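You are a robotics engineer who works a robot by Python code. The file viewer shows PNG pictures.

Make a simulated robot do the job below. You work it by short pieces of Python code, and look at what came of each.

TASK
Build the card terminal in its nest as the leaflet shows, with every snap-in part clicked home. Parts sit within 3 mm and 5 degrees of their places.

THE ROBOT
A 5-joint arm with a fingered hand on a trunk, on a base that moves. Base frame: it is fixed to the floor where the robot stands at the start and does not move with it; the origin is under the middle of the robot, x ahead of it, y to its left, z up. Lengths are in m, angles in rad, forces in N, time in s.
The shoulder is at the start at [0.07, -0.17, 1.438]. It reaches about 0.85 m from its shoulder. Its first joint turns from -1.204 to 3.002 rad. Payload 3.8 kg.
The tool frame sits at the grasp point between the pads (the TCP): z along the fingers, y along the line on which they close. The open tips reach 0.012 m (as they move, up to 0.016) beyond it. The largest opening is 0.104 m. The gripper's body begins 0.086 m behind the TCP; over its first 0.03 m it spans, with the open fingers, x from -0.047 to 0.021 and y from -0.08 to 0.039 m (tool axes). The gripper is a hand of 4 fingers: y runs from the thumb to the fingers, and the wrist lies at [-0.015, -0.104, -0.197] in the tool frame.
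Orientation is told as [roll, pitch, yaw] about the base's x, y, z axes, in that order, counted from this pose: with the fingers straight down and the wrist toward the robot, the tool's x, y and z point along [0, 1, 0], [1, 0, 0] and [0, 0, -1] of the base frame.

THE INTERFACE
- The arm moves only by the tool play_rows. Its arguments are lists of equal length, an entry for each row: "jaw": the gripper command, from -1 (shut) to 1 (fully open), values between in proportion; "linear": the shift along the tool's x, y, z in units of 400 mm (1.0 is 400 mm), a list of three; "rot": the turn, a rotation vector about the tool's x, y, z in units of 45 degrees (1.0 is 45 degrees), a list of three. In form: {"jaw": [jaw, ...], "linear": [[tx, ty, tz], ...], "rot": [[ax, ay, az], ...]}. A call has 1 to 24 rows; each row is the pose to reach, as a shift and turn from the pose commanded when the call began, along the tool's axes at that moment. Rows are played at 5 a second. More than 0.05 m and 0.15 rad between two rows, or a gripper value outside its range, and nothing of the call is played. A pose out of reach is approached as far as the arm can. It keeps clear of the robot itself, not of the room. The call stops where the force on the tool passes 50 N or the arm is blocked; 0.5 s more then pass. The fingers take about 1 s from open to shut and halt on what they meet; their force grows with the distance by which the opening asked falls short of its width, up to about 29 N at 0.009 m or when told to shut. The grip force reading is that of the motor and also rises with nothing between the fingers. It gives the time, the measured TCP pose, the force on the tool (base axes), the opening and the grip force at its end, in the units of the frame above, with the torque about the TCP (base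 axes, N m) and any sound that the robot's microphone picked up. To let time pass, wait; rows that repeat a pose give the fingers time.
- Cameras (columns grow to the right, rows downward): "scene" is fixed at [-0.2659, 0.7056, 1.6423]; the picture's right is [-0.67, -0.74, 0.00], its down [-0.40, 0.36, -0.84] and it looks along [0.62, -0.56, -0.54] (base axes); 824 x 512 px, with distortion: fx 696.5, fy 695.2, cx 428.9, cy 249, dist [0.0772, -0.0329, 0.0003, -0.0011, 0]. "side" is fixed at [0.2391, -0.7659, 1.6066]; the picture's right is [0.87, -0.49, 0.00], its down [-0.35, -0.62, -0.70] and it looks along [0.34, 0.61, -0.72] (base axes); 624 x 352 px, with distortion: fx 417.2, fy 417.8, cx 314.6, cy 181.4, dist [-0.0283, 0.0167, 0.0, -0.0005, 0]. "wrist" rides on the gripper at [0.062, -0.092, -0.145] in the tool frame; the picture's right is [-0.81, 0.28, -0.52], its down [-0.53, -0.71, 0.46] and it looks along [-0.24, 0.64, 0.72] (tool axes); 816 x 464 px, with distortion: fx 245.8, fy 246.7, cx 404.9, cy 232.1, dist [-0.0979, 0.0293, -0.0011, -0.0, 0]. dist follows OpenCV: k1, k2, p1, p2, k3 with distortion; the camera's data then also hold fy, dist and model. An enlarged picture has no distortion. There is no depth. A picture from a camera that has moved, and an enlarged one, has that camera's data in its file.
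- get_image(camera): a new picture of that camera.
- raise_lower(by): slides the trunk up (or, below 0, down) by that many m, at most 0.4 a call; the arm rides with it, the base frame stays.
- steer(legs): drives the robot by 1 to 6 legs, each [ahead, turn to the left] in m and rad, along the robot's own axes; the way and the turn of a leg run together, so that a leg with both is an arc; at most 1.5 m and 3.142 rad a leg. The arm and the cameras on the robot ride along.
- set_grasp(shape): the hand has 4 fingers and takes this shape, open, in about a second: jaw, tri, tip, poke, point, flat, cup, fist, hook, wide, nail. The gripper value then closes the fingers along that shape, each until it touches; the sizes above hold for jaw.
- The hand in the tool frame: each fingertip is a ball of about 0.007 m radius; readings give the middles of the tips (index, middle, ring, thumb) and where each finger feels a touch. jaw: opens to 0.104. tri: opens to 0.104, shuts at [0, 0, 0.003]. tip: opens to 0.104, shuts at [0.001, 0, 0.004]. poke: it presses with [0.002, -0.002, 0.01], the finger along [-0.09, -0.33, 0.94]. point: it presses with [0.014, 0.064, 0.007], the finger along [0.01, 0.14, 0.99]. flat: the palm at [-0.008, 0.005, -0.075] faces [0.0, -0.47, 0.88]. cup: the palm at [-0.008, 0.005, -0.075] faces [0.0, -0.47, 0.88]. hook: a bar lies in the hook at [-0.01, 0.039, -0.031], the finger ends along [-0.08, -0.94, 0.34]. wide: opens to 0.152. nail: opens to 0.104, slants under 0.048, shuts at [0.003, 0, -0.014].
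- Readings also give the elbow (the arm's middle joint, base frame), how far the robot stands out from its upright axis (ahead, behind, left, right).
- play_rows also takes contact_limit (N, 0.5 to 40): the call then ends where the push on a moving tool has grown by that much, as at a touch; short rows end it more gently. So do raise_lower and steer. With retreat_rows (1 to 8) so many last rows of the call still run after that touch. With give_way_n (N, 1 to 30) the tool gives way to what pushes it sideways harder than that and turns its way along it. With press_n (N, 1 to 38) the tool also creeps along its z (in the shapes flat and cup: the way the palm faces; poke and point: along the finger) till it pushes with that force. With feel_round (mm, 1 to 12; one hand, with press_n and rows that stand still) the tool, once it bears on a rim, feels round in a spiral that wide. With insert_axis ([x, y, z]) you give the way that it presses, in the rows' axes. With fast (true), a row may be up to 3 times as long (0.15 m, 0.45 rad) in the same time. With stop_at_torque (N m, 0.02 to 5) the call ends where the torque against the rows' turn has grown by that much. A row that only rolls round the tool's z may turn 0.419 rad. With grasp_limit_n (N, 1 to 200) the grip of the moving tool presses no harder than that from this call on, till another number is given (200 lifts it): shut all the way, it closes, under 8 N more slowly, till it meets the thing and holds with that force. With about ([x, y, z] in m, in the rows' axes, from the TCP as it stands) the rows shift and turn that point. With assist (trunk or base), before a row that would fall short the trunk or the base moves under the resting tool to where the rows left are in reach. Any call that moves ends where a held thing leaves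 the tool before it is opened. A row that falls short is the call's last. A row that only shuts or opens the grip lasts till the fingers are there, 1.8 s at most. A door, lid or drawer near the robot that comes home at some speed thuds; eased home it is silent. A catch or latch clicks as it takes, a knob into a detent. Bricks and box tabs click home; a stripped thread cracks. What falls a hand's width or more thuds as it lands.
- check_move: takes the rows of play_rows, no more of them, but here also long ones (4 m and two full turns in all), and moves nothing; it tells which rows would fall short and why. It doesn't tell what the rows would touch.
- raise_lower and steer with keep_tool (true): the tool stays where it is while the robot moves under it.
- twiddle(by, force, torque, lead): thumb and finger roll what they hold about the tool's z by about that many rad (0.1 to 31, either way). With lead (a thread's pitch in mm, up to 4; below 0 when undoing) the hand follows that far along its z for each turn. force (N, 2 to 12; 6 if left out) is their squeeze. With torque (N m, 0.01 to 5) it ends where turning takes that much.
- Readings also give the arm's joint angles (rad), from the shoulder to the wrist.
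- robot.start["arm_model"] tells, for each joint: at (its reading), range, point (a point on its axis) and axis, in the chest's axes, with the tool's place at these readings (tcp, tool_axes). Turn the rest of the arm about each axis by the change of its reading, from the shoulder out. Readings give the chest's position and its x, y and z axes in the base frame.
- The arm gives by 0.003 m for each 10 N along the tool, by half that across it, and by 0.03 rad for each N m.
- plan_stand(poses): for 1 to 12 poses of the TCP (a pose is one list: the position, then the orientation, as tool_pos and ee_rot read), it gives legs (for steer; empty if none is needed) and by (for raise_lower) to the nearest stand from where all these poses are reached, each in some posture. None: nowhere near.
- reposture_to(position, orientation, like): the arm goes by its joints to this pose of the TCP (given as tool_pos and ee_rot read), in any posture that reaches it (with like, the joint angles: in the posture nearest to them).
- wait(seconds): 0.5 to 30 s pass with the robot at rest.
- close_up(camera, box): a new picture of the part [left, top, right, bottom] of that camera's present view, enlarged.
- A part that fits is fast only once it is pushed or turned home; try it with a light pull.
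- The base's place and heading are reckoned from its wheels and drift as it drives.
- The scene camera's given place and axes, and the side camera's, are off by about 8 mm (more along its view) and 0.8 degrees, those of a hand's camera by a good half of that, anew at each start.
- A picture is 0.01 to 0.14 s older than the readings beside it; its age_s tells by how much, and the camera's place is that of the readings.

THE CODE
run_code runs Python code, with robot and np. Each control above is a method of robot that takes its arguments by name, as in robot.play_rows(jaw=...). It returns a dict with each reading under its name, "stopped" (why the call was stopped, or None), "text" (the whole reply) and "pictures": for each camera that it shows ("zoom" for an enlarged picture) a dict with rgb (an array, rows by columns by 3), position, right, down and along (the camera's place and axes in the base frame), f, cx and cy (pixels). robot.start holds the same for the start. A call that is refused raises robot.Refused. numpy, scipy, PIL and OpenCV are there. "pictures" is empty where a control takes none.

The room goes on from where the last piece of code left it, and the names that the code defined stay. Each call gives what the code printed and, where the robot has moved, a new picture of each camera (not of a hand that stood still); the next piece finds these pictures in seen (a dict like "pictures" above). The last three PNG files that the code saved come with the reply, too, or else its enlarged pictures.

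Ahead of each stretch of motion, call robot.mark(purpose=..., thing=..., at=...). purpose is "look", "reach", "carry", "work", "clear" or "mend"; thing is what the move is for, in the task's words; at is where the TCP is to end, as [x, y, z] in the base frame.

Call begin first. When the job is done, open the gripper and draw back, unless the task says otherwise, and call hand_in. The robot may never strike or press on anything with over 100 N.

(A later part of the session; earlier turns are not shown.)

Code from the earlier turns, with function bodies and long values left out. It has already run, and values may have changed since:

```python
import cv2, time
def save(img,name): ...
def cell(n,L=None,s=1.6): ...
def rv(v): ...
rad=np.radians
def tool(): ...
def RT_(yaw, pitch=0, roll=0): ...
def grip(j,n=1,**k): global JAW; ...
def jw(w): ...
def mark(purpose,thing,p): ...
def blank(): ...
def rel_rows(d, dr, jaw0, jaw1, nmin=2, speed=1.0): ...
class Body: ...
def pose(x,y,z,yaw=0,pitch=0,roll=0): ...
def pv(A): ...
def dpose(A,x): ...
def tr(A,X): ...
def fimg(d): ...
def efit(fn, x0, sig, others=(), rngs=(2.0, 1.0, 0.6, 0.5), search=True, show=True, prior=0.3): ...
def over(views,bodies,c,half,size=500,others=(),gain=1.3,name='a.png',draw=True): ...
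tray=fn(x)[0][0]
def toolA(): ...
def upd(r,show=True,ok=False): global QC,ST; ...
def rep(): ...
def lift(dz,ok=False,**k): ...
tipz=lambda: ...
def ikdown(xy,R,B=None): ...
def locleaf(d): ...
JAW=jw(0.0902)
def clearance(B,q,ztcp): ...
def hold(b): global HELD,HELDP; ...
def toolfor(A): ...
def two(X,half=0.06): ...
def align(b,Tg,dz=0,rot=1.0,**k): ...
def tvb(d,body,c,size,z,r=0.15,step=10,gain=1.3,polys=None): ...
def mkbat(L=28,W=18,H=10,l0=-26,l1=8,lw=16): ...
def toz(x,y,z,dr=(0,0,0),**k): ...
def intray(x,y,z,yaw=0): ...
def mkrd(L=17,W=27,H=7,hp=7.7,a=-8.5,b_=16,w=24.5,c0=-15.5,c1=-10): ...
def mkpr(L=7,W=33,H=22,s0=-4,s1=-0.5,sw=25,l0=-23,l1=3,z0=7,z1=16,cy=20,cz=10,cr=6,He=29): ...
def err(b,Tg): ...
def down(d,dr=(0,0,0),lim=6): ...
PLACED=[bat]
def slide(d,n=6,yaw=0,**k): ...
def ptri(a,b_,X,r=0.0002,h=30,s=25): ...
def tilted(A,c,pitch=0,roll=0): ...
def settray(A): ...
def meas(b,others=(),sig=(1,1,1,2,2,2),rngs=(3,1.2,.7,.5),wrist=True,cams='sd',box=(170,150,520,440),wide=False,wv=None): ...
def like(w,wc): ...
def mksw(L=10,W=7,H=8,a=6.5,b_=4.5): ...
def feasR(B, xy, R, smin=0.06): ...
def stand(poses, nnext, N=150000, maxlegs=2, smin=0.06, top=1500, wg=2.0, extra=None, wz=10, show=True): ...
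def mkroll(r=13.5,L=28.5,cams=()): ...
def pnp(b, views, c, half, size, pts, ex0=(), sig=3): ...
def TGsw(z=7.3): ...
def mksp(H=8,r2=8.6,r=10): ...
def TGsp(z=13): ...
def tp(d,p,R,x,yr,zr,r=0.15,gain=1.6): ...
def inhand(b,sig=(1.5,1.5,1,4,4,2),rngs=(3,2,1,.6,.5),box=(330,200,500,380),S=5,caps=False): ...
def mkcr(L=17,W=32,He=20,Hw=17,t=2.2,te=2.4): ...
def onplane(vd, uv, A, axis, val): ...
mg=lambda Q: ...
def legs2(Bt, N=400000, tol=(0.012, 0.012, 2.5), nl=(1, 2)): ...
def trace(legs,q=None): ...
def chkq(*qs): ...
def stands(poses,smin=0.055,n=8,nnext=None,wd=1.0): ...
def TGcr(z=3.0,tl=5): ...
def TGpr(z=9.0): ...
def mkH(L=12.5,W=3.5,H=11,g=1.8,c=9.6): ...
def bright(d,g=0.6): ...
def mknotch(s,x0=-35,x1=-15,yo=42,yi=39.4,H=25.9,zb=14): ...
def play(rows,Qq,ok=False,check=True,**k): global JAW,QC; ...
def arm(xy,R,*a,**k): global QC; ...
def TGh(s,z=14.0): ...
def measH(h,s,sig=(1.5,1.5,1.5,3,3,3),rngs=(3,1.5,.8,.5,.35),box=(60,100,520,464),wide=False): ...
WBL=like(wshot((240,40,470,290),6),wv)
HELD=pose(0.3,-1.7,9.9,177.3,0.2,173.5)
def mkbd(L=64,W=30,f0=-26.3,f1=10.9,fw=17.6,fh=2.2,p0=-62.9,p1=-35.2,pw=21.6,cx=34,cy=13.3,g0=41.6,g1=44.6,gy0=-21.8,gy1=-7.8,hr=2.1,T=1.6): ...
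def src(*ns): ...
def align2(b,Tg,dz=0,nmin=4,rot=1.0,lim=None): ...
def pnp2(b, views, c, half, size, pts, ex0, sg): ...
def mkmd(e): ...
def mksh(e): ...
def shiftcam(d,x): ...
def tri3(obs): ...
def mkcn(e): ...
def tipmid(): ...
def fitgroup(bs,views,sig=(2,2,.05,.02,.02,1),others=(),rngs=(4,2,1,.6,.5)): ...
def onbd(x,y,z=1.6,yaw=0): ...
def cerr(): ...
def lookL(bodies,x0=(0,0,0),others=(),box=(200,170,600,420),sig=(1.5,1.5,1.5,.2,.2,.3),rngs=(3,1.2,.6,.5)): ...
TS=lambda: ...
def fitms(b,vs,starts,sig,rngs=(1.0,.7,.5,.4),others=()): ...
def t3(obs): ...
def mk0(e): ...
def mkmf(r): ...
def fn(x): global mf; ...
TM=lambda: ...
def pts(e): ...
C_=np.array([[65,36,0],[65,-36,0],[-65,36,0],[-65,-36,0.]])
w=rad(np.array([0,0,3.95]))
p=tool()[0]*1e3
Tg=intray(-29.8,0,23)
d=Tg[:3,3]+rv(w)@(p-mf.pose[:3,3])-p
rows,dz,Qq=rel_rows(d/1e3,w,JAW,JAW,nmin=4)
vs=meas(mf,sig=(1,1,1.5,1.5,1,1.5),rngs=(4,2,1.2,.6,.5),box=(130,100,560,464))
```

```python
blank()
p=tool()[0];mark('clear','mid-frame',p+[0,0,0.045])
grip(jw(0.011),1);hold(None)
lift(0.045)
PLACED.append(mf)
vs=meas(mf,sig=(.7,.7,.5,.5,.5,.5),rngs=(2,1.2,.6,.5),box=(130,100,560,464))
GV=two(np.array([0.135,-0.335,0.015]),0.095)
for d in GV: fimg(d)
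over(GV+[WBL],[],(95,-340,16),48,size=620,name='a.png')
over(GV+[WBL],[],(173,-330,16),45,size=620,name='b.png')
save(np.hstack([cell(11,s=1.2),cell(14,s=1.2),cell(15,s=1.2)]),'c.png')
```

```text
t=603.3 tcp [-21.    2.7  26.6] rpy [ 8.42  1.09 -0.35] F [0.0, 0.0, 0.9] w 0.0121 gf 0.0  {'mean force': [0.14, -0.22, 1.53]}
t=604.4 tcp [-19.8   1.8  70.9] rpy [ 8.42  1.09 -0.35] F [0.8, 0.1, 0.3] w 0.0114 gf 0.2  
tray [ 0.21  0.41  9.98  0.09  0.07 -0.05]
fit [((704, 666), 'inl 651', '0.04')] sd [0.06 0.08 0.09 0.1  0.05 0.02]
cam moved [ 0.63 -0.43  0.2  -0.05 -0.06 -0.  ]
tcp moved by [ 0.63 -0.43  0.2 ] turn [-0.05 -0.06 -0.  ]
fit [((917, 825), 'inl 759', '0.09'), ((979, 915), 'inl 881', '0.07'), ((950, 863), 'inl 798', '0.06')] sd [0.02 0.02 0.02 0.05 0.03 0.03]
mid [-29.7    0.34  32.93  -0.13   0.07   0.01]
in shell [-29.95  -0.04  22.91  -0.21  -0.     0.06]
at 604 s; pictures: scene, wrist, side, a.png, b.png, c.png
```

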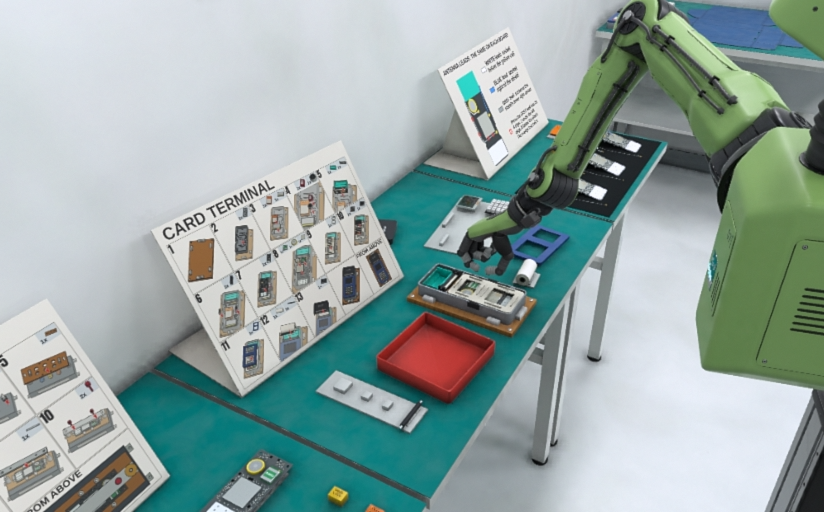

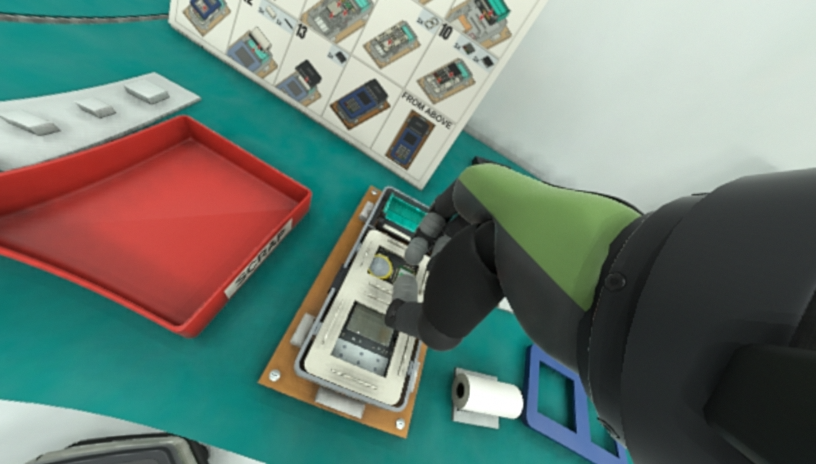

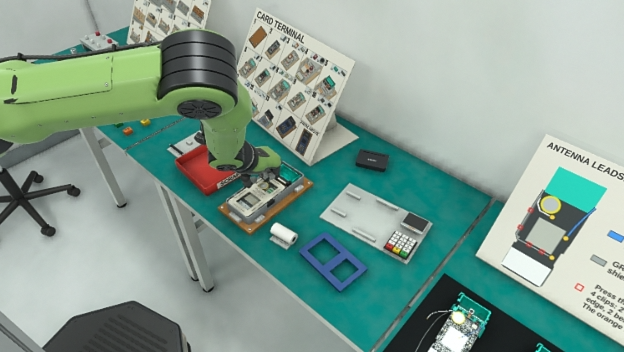

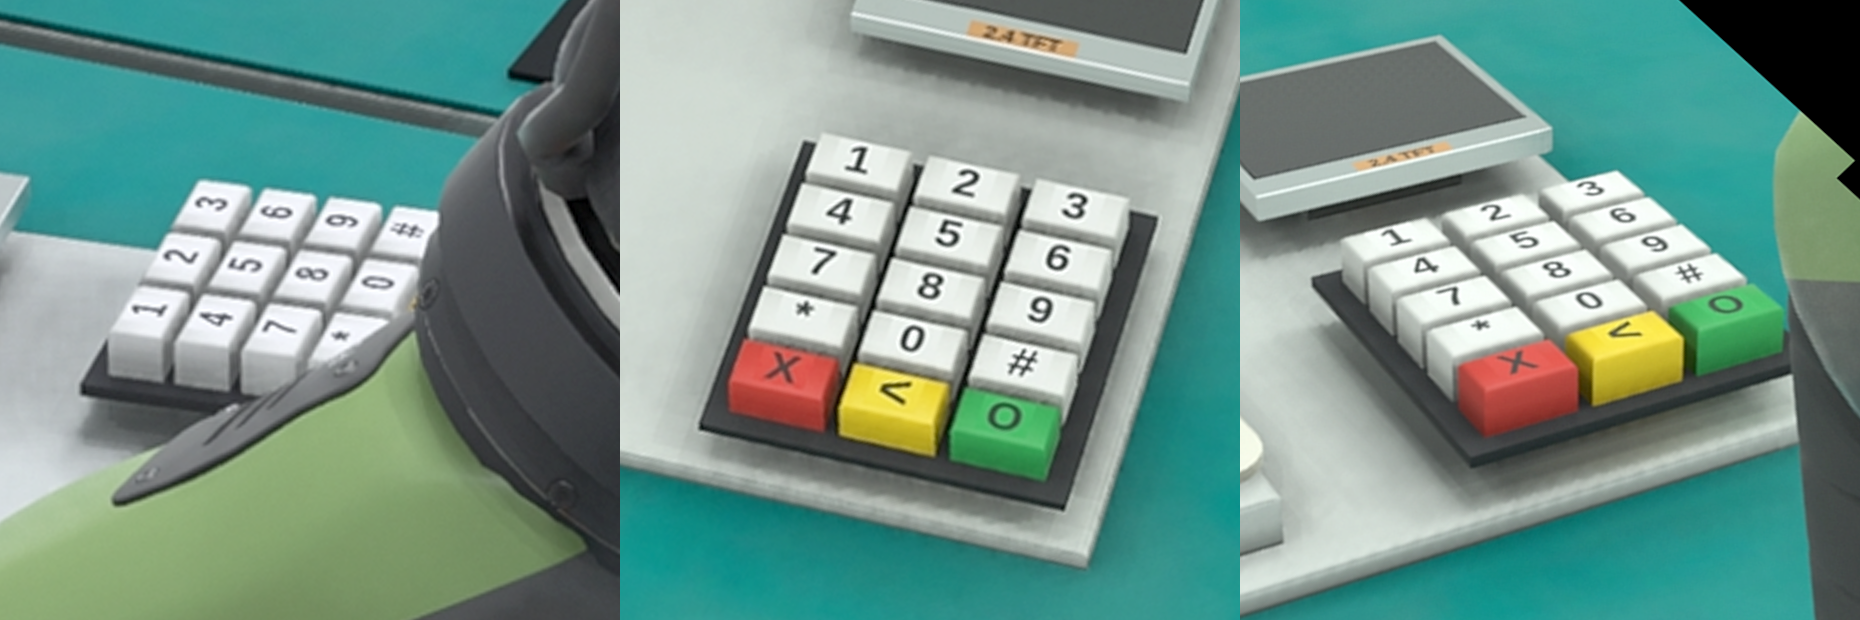

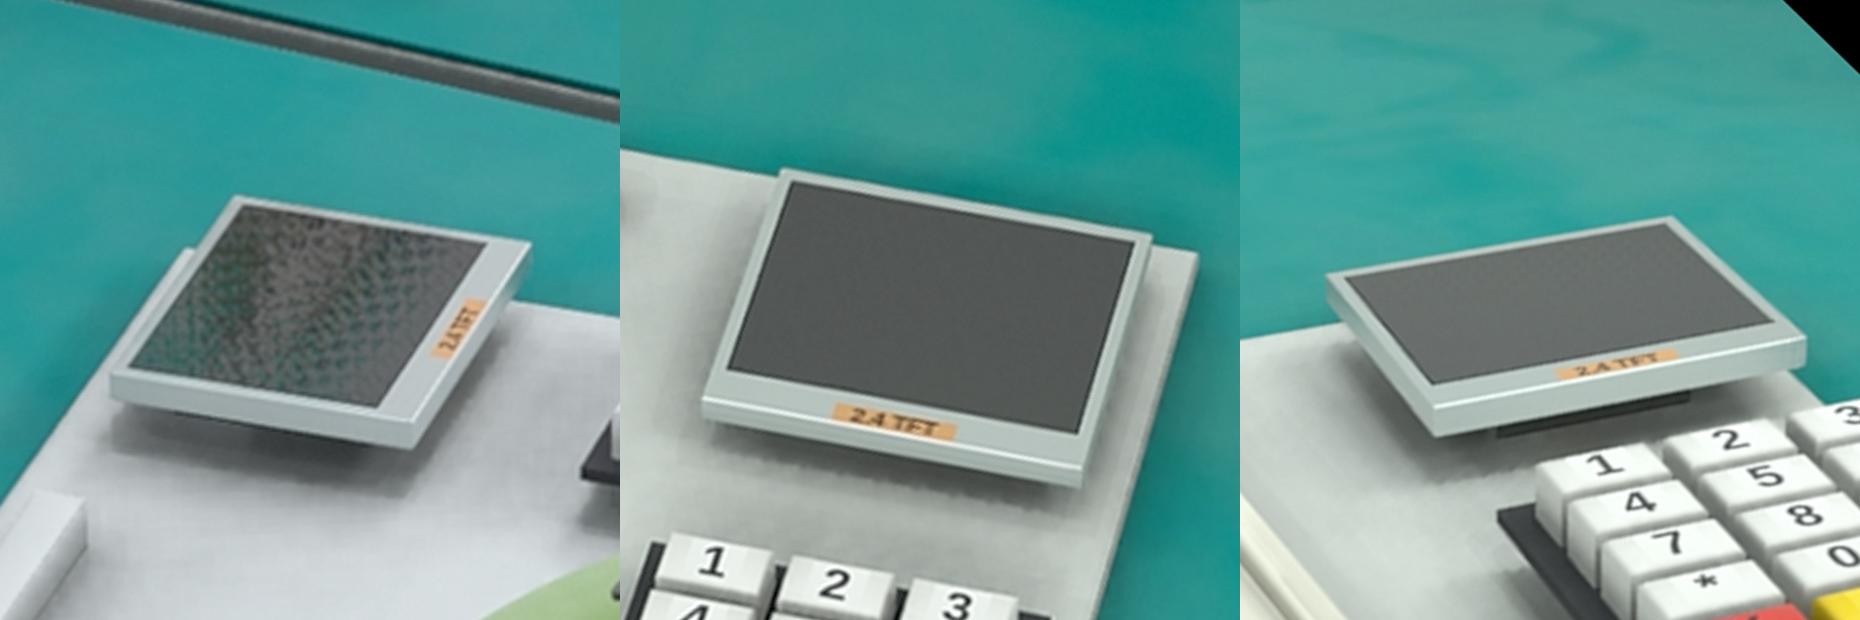

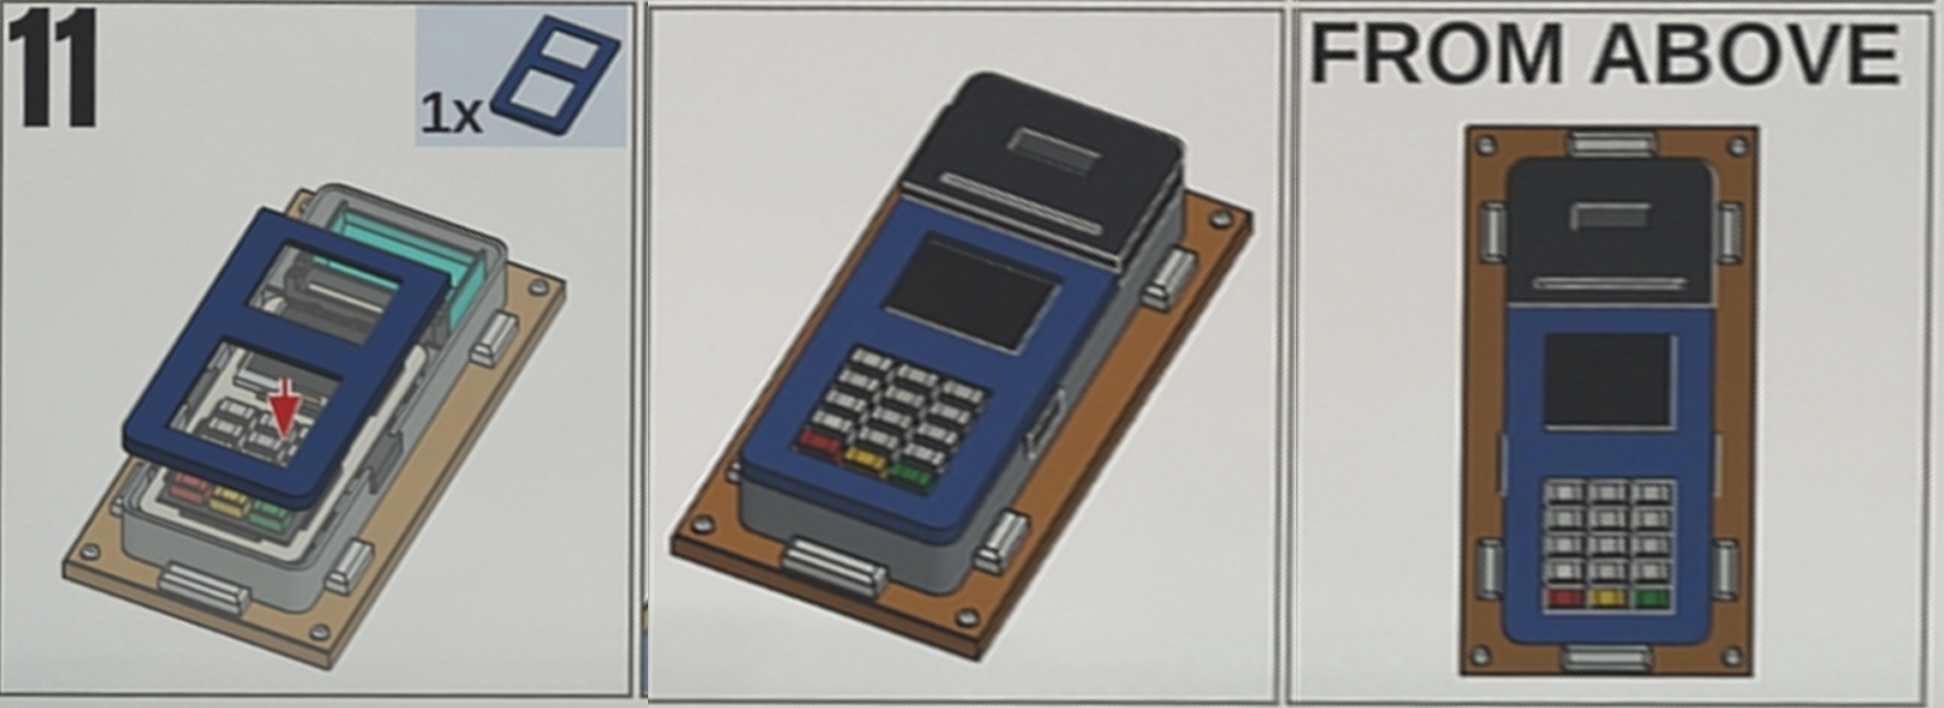

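```python
blank()
def mkkp(e):
    a,b,t,px,py,kx,ky,h=e;m=Body('keypad');m.box(-a,a,-b,b,0,t,vert=False)
    for i in range(-2,3):
        for j in(-1,0,1):
            m.rect(i*px-kx,i*px+kx,j*py-ky,j*py+ky,h,1.2);m.occ(i*px-kx,i*px+kx,j*py-ky,j*py+ky,t,h)
            if i==-2: m.seg((i*px-kx,j*py-ky+1,t),(i*px-kx,j*py+ky-1,t))
            if j: m.seg((i*px-kx+1,j*(py+ky),t),(i*px+kx-1,j*(py+ky),t))
    return m
def mkdp(e):
    a,b,t,s0,s1,sb,l0,l1,lb=e;m=Body('display');m.box(-a,a,-b,b,0,t);m.rect(s0,s1,-sb,sb,t,0.7);m.rect(l0,l1,-lb,lb,t,0.5,sides='XyY');return m
V3=GV+[WBL]
kp=Body('keypad');kp.pose=pose(94,-340.5,12,7)
def pts(e):
    a,b,t,X,Y,h=e
    return [(1,(a,b,t),(182,141)),(1,(-a,b,0),(80,430)),(1,(-a,-b,0),(443,510)),(1,(a,-b,t),(538,216)),(1,(X,Y,h),(201,133)),(1,(X,-Y,h),(510,193)),(1,(-X,Y,t),(108,412)),(1,(-X,-Y,t),(426,481)),
      (0,(a,b,0),(80,394)),(0,(X,-Y,h),(198,179)),(0,(X,Y,t),(108,372)),
      (2,(a,b,t),(73,277)),(2,(-a,b,0),(232,465)),(2,(X,-Y,h),(378,170)),(2,(-X,Y,t),(243,438)),(2,(X,Y,h),(101,238))]
ek=pnp2(kp,V3,(95,-340,16),48,620,pts,[29,29,2,25.5,24.5,10],[2,2,1,2,2,2])
dp=Body('display');dp.pose=pose(173,-330,12,7)
def pts(e):
    a,b,t,s0,s1,sb=e
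    return [(0,(a,b,t),(110,373)),(0,(a,b,0),(110,398)),(0,(-a,b,t),(414,421)),(0,(-a,b,0),(414,449)),(0,(-a,-b,t),(531,241)),(0,(a,-b,t),(236,194)),(0,(s0,sb,t),(376,407)),(0,(s1,sb,t),(128,365)),(0,(s0,-sb,t),(488,243)),
      (1,(a,b,t),(161,167)),(1,(a,-b,t),(533,233)),(1,(-a,b,0),(81,417)),(1,(-a,-b,0),(459,489)),(1,(s0,sb,t),(108,369)),(1,(s0,-sb,t),(456,434)),(1,(s1,sb,t),(172,180)),(1,(s1,-sb,t),(515,242)),
      (2,(a,b,t),(86,273)),(2,(a,-b,t),(433,215)),(2,(-a,-b,t),(566,336)),(2,(-a,b,t),(194,405)),(2,(-a,b,0),(196,438))]
ed=pnp2(dp,V3,(173,-330,16),45,620,pts,[23,28,5,-17,21,26],[2]*6)
```

```text
pnp [  94.8  -340.58   12.72    7.05    0.29   -0.28] [28.93 28.87  1.79 25.67 25.07  9.26 -0.28  0.03  0.47 -0.65] res [0.3  0.1  0.14 0.1  0.26 0.57 0.14 0.1  0.16 0.11 0.27 0.08 0.2  0.03 0.36 0.18]
pnp [ 171.24 -330.72   12.22    7.03    0.06   -0.06] [ 22.98  27.99   4.6  -16.81  20.9   25.78  -0.24  -0.19   0.5   -0.78] res [0.33 0.1  0.07 0.09 0.21 0.03 0.19 0.13 0.16 0.04 0.23 0.24 0.33 0.14 0.1  0.05 0.19 0.2  0.03 0.1  0.17 0.36]
at 604 s; pictures: z.png
```

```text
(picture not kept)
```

```python
blank()
Ak,Ad=kp.pose.copy(),dp.pose.copy()
for d in V3: fimg(d)
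def fn(x):
    global kp,dp,V4
    kp=mkkp(x[8:16]);kp.pose=dpose(Ak,np.r_[x[:3],0,0,x[3]]);dp=mkdp(x[16:25]);dp.pose=dpose(Ad,np.r_[x[4:7],0,0,x[7]]);V4=V3[:2]+[shiftcam(V3[2],x[25:28])];return [kp,dp],V4
x0=np.r_[np.zeros(8),29,29,2,10.7,17.7,4.2,7.2,9.4,23,28,4.6,-16.8,21,25.8,-22,-18.5,9,0,-0.5,-0.7]
x=efit(fn,x0,np.r_[.4,.4,.4,.3,.4,.4,.4,.3,[.3]*8,[.3]*6,.7,.7,.7,.6,.6,.6],rngs=(.9,.7,.6,.5,.4),search=False);print(x.round(2),pv(kp.pose),pv(dp.pose));EK=x[8:16];ED=x[16:25]
over(V4,[kp,dp],(132,-336,16),80,size=620,name='a.png')
for yk in(7,97):
    Pk=((0.095,-0.3405),RT_(yk));Pk2=((-0.058,0),RT_(yk-7));Pd=((0.171,-0.331),RT_(yk));Pd2=((0.006,0),RT_(yk-7))
    for nm,ps in(('kp both',[Pk,Pk2]),('dp both',[Pd,Pd2]),('all',[Pk,Pk2,Pd,Pd2]),('picks',[Pk,Pd])):
        print('---',yk,nm);stands(ps,n=3,smin=0.045)
```

```text
fit [((342, 339), 'inl 300', '0.06'), ((938, 906), 'inl 814', '0.05'), ((902, 893), 'inl 884', '0.04')] sd [0.07 0.03 0.11 0.07 0.06 0.04 0.07 0.09 0.07 0.05 0.08 0.02 0.04 0.03 0.04 0.09 0.05 0.04 0.07 0.08 0.08 0.05 1.21 0.14 0.17 0.3  0.12 0.18]
[ -0.17   0.32  -0.08  -0.11  -0.06   0.28   0.16   0.08  29.02  28.94   1.87  10.64  17.52   4.22   7.33   9.53  23.2   28.07   4.43 -16.79  21.09  25.98 -22.   -19.12
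   8.98   0.83   0.46  -1.1 ] [  94.62 -340.26   12.64    6.95    0.29   -0.28] [ 171.17 -330.45   12.38    7.11    0.06   -0.06]
--- 7 kp both
6 stands
[-0.46  0.28 12.  ] cost 2.5 s 0.046 [-0.24 -0.41]
[-0.54  0.22 24.  ] cost 3.4 s 0.045 [-0.26 -0.41]
[-0.5   0.24 16.  ] cost 3.8 s 0.048 [-0.27 -0.39]
--- 7 dp both
7 stands
[-0.42  0.26 12.  ] cost 1.5 s 0.046 [-0.23 -0.39]
[-0.44  0.24 12.  ] cost 2.9 s 0.047 [-0.22 -0.37]
[-0.46  0.22 16.  ] cost 3.8 s 0.053 [-0.24 -0.38]
--- 7 all
none
--- 7 picks
1952 stands
[-0.4   0.26  8.  ] cost -0.9 s 0.057 [-0.34 -0.23]
[-0.4   0.28 20.  ] cost -0.5 s 0.049 [-0.37 -0.28]
[-0.4   0.28 16.  ] cost -0.5 s 0.048 [-0.36 -0.26]
--- 97 kp both
795 stands
[-0.6  -0.32 80.  ] cost 4.1 s 0.085 [-0.43 -0.41]
[-0.6 -0.3 76. ] cost 4.2 s 0.086 [-0.42 -0.4 ]
[-0.6  -0.34 80.  ] cost 4.2 s 0.089 [-0.43 -0.39]
--- 97 dp both
735 stands
[-0.52 -0.32 80.  ] cost 4.7 s 0.089 [-0.44 -0.41]
[-0.52 -0.36 84.  ] cost 4.8 s 0.09 [-0.45 -0.41]
[-0.54 -0.4  84.  ] cost 4.9 s 0.085 [-0.42 -0.37]
--- 97 all
392 stands
[-0.54 -0.4  84.  ] cost 4.9 s 0.085 [-0.51 -0.38 -0.42 -0.37]
[-0.52 -0.34 80.  ] cost 4.9 s 0.092 [-0.52 -0.39 -0.44 -0.4 ]
[-0.54 -0.36 80.  ] cost 4.9 s 0.085 [-0.5  -0.38 -0.41 -0.38]
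--- 97 picks
1308 stands
[-0.54 -0.4  84.  ] cost 4.9 s 0.085 [-0.51 -0.42]
[-0.52 -0.34 80.  ] cost 4.9 s 0.092 [-0.52 -0.44]
[-0.54 -0.36 80.  ] cost 4.9 s 0.085 [-0.5  -0.41]
at 604 s; pictures: z.png, a.png
```

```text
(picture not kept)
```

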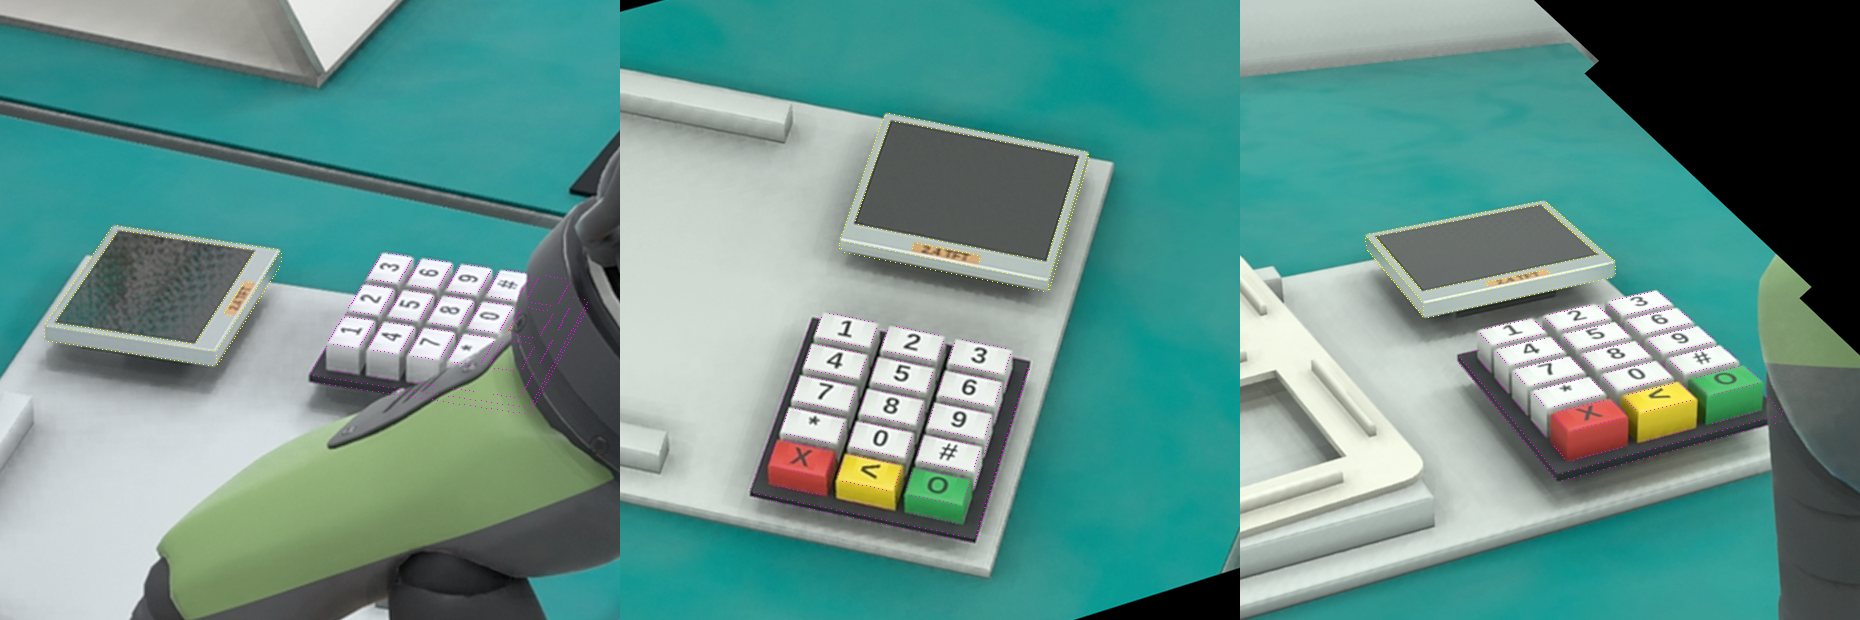

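```python
blank()
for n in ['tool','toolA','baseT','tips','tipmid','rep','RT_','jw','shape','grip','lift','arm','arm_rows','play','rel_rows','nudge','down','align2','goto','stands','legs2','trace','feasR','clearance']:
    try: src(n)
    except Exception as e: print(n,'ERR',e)
```

```text
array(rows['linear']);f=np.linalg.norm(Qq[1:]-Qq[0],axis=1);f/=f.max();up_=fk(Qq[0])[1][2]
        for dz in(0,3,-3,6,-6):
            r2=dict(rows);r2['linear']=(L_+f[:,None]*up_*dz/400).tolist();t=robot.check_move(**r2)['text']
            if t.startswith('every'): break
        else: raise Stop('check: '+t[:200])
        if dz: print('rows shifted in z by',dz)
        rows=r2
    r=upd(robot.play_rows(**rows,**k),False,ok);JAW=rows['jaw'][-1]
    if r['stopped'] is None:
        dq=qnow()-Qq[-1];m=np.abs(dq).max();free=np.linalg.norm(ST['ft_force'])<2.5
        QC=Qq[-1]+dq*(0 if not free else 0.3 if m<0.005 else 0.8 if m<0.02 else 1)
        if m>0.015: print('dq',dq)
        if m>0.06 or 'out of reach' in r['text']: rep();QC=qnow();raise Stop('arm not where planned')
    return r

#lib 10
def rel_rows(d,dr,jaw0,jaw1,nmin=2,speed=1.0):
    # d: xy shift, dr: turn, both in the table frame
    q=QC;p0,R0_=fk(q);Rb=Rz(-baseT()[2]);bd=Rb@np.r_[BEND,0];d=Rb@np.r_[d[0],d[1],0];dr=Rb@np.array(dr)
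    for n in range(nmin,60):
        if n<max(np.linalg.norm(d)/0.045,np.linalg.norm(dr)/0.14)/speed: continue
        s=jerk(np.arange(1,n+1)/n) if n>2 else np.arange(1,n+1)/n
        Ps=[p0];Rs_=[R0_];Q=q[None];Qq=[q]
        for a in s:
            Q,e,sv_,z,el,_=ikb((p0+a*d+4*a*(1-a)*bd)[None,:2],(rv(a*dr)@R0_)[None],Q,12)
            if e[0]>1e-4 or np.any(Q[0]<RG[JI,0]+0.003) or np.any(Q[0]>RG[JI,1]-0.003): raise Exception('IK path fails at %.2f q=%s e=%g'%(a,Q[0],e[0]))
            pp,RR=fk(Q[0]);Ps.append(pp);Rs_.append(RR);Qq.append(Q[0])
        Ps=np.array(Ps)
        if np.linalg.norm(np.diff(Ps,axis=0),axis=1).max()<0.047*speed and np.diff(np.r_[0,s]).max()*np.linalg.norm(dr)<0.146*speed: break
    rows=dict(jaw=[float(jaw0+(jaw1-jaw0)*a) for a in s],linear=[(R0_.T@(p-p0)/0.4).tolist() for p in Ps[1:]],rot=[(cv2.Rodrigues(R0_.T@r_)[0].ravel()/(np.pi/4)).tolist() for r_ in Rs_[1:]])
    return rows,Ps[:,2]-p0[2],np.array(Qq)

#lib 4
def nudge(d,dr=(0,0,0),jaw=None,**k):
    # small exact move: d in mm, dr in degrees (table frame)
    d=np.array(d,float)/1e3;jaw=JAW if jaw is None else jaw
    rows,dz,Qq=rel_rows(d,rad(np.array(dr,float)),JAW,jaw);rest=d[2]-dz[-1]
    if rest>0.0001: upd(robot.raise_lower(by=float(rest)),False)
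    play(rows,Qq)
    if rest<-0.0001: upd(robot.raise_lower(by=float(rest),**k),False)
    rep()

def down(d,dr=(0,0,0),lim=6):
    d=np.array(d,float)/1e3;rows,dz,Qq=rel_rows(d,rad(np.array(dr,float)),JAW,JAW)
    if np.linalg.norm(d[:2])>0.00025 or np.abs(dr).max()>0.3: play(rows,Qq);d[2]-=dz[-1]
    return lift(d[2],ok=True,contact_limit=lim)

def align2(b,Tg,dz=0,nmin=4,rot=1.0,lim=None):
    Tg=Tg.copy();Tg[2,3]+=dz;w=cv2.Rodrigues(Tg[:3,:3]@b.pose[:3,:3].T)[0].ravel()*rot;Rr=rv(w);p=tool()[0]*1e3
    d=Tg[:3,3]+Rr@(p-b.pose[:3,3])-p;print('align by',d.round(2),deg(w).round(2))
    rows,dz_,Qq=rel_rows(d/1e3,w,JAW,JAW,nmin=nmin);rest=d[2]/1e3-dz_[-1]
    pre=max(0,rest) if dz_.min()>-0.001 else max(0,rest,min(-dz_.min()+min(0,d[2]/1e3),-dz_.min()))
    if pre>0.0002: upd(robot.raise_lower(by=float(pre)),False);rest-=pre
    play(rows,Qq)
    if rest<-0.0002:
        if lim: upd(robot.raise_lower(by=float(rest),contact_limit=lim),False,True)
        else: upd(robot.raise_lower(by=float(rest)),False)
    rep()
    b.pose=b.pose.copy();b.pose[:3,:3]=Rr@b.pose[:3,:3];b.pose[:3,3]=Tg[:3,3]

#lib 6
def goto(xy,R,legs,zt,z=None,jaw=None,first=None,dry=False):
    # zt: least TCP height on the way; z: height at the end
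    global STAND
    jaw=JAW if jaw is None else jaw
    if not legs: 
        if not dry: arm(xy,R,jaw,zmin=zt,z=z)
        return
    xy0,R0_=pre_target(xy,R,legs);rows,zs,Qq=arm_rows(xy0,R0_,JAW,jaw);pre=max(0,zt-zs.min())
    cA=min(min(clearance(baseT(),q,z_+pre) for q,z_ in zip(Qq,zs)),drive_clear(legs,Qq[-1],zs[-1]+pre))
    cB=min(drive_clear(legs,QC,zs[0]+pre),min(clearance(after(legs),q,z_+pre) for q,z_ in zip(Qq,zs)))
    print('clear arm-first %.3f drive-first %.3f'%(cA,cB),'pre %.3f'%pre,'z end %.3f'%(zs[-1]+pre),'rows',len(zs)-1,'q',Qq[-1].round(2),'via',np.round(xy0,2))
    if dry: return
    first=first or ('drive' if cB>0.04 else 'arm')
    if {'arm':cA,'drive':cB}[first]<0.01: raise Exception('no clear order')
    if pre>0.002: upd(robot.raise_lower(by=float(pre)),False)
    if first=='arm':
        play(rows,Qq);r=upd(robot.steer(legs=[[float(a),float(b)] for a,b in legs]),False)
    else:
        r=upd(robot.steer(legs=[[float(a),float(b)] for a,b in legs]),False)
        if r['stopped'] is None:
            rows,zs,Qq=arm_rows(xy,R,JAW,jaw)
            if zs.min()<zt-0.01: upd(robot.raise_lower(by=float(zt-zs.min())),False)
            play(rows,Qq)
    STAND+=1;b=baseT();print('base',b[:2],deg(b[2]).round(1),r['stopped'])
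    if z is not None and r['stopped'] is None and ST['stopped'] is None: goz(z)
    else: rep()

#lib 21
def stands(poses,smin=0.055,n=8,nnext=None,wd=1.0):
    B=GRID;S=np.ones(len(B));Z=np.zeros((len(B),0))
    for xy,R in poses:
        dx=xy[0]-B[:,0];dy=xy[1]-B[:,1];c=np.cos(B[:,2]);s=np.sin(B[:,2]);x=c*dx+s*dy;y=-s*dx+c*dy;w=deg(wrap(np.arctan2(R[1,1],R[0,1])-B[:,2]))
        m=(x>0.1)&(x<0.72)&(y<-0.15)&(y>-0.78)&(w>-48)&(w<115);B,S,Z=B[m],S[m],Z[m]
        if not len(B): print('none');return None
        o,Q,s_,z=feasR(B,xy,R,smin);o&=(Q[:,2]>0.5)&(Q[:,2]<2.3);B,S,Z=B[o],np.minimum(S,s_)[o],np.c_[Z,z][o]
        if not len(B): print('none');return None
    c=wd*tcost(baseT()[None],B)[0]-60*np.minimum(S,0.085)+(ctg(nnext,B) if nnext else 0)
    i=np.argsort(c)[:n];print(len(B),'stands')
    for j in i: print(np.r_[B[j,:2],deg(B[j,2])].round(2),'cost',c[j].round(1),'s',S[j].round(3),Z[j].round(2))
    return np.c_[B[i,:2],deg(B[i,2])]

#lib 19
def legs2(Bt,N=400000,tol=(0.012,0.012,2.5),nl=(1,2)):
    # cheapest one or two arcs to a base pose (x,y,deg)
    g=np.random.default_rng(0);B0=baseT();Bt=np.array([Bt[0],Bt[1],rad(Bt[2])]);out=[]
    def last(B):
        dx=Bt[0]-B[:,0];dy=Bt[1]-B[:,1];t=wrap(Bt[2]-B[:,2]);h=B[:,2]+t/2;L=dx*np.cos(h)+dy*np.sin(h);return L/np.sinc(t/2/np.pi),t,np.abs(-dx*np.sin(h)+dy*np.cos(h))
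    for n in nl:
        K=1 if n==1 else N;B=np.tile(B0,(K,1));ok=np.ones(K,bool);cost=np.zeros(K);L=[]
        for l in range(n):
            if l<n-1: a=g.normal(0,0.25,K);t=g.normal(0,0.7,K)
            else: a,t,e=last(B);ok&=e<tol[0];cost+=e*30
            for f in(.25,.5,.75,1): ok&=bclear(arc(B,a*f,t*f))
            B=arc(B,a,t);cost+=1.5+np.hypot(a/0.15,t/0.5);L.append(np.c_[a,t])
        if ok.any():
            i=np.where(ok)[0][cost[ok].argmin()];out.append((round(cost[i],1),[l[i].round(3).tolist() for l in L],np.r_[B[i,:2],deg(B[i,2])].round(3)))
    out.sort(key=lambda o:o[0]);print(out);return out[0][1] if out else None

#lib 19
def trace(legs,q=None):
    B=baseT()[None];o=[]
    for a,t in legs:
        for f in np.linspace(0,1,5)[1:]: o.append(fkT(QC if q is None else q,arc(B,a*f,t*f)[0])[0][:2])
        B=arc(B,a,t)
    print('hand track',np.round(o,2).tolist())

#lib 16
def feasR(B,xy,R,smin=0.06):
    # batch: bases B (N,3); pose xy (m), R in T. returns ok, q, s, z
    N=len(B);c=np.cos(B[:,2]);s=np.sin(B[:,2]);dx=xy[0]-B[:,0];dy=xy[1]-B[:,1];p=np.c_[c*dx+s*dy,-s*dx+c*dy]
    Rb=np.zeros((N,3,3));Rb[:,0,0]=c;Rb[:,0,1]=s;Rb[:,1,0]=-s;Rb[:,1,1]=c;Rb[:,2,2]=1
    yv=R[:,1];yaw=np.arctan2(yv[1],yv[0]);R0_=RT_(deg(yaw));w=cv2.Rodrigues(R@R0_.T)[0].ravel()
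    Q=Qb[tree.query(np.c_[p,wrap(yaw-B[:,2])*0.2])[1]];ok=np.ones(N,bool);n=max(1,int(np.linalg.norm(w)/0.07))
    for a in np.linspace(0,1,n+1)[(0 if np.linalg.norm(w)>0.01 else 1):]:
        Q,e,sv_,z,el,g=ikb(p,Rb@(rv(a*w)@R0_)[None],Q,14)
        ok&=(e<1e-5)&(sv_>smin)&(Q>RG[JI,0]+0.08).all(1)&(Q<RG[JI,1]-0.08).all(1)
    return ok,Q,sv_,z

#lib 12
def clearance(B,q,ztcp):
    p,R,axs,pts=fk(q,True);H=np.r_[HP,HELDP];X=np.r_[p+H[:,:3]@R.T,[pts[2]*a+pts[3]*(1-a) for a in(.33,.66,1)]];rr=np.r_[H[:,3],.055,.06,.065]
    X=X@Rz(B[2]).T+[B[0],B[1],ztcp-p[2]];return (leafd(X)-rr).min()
at 604 s; pictures: z.png
```

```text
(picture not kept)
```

```python
blank()
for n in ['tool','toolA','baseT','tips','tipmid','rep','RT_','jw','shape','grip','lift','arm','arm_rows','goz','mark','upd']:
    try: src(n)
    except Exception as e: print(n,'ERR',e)
```

```text
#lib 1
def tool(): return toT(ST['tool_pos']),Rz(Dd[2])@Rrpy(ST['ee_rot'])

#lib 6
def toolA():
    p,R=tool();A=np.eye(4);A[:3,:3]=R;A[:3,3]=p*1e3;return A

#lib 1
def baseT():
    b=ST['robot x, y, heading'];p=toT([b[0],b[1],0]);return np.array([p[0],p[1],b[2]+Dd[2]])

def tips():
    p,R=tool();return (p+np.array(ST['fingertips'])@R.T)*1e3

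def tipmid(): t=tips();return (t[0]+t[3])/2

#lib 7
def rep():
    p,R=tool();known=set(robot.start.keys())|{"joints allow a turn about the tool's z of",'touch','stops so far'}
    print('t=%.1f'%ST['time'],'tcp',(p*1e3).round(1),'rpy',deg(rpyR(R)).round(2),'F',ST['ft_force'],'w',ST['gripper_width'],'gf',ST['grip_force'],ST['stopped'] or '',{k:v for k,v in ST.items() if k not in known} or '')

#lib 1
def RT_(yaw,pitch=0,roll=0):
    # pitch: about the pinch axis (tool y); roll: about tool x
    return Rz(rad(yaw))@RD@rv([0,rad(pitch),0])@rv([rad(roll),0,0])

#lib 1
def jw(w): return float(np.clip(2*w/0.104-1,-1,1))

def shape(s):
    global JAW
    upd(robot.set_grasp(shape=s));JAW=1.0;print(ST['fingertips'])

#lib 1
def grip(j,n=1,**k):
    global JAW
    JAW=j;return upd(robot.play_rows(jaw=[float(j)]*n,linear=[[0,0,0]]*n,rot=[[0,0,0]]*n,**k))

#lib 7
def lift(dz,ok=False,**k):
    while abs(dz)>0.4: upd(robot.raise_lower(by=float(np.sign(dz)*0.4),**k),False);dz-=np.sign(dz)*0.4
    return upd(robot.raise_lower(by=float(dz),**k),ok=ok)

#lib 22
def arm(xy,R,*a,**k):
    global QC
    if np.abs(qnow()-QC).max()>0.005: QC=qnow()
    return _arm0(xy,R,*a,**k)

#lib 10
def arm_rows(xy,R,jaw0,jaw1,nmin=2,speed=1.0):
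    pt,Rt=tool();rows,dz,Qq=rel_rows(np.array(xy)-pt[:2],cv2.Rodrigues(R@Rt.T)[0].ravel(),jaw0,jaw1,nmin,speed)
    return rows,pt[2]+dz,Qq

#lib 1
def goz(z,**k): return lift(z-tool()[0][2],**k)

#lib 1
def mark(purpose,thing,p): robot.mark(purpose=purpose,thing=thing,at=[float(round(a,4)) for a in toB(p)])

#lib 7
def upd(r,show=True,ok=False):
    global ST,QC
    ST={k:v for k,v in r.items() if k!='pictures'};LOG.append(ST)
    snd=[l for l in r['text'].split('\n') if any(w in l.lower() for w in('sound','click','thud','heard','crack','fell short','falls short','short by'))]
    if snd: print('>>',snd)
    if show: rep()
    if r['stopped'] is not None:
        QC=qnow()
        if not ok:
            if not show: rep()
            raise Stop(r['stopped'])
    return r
at 604 s; pictures: z.png
```

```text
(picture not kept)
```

```python
blank()
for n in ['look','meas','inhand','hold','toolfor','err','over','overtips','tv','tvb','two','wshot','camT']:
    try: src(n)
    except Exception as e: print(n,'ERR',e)
```

```text
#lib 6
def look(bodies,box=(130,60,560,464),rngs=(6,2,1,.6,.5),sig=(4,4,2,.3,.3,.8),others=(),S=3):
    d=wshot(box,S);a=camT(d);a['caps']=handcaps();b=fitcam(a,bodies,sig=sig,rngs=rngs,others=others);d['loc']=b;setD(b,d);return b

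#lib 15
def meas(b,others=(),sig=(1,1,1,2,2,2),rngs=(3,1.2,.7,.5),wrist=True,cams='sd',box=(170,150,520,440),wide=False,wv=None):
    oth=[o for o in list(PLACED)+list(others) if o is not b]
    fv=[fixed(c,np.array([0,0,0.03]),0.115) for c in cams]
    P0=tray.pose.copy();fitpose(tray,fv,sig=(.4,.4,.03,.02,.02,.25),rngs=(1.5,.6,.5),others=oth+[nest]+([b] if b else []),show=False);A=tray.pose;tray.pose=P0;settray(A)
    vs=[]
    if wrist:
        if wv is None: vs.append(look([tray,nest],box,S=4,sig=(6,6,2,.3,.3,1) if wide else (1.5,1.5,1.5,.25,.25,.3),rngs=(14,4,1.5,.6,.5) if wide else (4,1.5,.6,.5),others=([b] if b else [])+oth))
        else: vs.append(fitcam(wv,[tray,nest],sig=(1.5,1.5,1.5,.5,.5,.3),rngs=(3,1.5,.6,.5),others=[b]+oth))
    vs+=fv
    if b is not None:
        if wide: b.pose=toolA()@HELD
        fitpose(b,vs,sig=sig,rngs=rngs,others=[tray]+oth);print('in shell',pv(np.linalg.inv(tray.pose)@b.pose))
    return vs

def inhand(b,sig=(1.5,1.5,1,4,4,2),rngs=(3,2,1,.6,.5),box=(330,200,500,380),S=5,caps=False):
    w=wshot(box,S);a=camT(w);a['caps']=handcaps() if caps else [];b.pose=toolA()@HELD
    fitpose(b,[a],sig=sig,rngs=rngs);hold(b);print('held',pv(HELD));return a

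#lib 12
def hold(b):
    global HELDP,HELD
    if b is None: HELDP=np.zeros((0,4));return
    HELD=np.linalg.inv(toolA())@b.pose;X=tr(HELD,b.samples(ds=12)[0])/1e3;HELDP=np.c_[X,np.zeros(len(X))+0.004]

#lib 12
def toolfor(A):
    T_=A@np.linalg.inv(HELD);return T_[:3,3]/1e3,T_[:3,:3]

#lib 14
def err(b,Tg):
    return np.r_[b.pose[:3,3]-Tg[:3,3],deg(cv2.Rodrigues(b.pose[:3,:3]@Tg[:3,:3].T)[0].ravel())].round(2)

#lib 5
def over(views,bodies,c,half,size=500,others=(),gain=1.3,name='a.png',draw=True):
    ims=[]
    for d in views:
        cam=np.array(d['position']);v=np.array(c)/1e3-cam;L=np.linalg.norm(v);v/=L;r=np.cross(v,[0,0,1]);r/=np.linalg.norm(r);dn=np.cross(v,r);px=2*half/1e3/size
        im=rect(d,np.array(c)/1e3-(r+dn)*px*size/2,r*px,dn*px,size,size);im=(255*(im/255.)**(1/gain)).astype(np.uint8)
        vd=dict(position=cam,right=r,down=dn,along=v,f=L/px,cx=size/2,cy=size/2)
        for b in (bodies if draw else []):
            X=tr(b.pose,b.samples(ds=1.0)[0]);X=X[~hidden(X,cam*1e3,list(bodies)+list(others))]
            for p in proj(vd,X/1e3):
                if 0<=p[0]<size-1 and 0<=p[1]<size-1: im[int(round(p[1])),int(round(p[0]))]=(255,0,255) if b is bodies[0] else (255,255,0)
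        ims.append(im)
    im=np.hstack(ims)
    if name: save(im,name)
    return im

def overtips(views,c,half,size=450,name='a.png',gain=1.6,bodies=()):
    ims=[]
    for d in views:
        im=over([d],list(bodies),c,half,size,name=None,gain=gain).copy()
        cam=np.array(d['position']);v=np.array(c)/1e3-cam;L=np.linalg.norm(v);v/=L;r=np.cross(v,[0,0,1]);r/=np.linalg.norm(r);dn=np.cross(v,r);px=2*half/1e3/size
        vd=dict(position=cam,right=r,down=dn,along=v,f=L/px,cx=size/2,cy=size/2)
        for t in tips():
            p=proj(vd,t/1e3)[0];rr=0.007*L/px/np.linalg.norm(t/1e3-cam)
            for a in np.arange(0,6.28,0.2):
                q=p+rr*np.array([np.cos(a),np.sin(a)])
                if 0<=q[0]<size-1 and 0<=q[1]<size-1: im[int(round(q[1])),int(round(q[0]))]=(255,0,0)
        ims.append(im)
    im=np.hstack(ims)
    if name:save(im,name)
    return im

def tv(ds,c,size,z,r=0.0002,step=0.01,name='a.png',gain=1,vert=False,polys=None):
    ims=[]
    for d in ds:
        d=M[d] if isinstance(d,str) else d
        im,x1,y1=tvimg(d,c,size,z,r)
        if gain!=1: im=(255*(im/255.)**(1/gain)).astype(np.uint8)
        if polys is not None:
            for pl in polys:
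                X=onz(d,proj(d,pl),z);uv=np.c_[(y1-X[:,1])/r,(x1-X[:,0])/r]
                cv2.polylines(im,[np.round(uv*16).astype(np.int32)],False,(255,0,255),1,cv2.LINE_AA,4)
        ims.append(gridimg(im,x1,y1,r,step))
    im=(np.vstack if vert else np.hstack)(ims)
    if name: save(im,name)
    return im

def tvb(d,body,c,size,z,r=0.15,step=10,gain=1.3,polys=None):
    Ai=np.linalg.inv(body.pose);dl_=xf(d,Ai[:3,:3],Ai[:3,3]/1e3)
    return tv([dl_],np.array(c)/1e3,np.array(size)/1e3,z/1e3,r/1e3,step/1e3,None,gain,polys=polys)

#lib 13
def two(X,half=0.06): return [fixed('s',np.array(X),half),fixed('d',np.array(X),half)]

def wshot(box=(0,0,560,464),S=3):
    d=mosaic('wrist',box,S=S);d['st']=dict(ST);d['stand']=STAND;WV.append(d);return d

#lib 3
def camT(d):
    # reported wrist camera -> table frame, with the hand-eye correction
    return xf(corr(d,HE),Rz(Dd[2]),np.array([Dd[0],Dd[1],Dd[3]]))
at 604 s; pictures: z.png
```

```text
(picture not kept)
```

```python
blank()
a=np.vstack([np.hstack([cv2.resize(cell(n),(640,480)) for n in r]) for r in ((10,11),(12,13),(14,15))])
save(a,'b.png')
```

```text
at 604 s; pictures: z.png, b.png
```

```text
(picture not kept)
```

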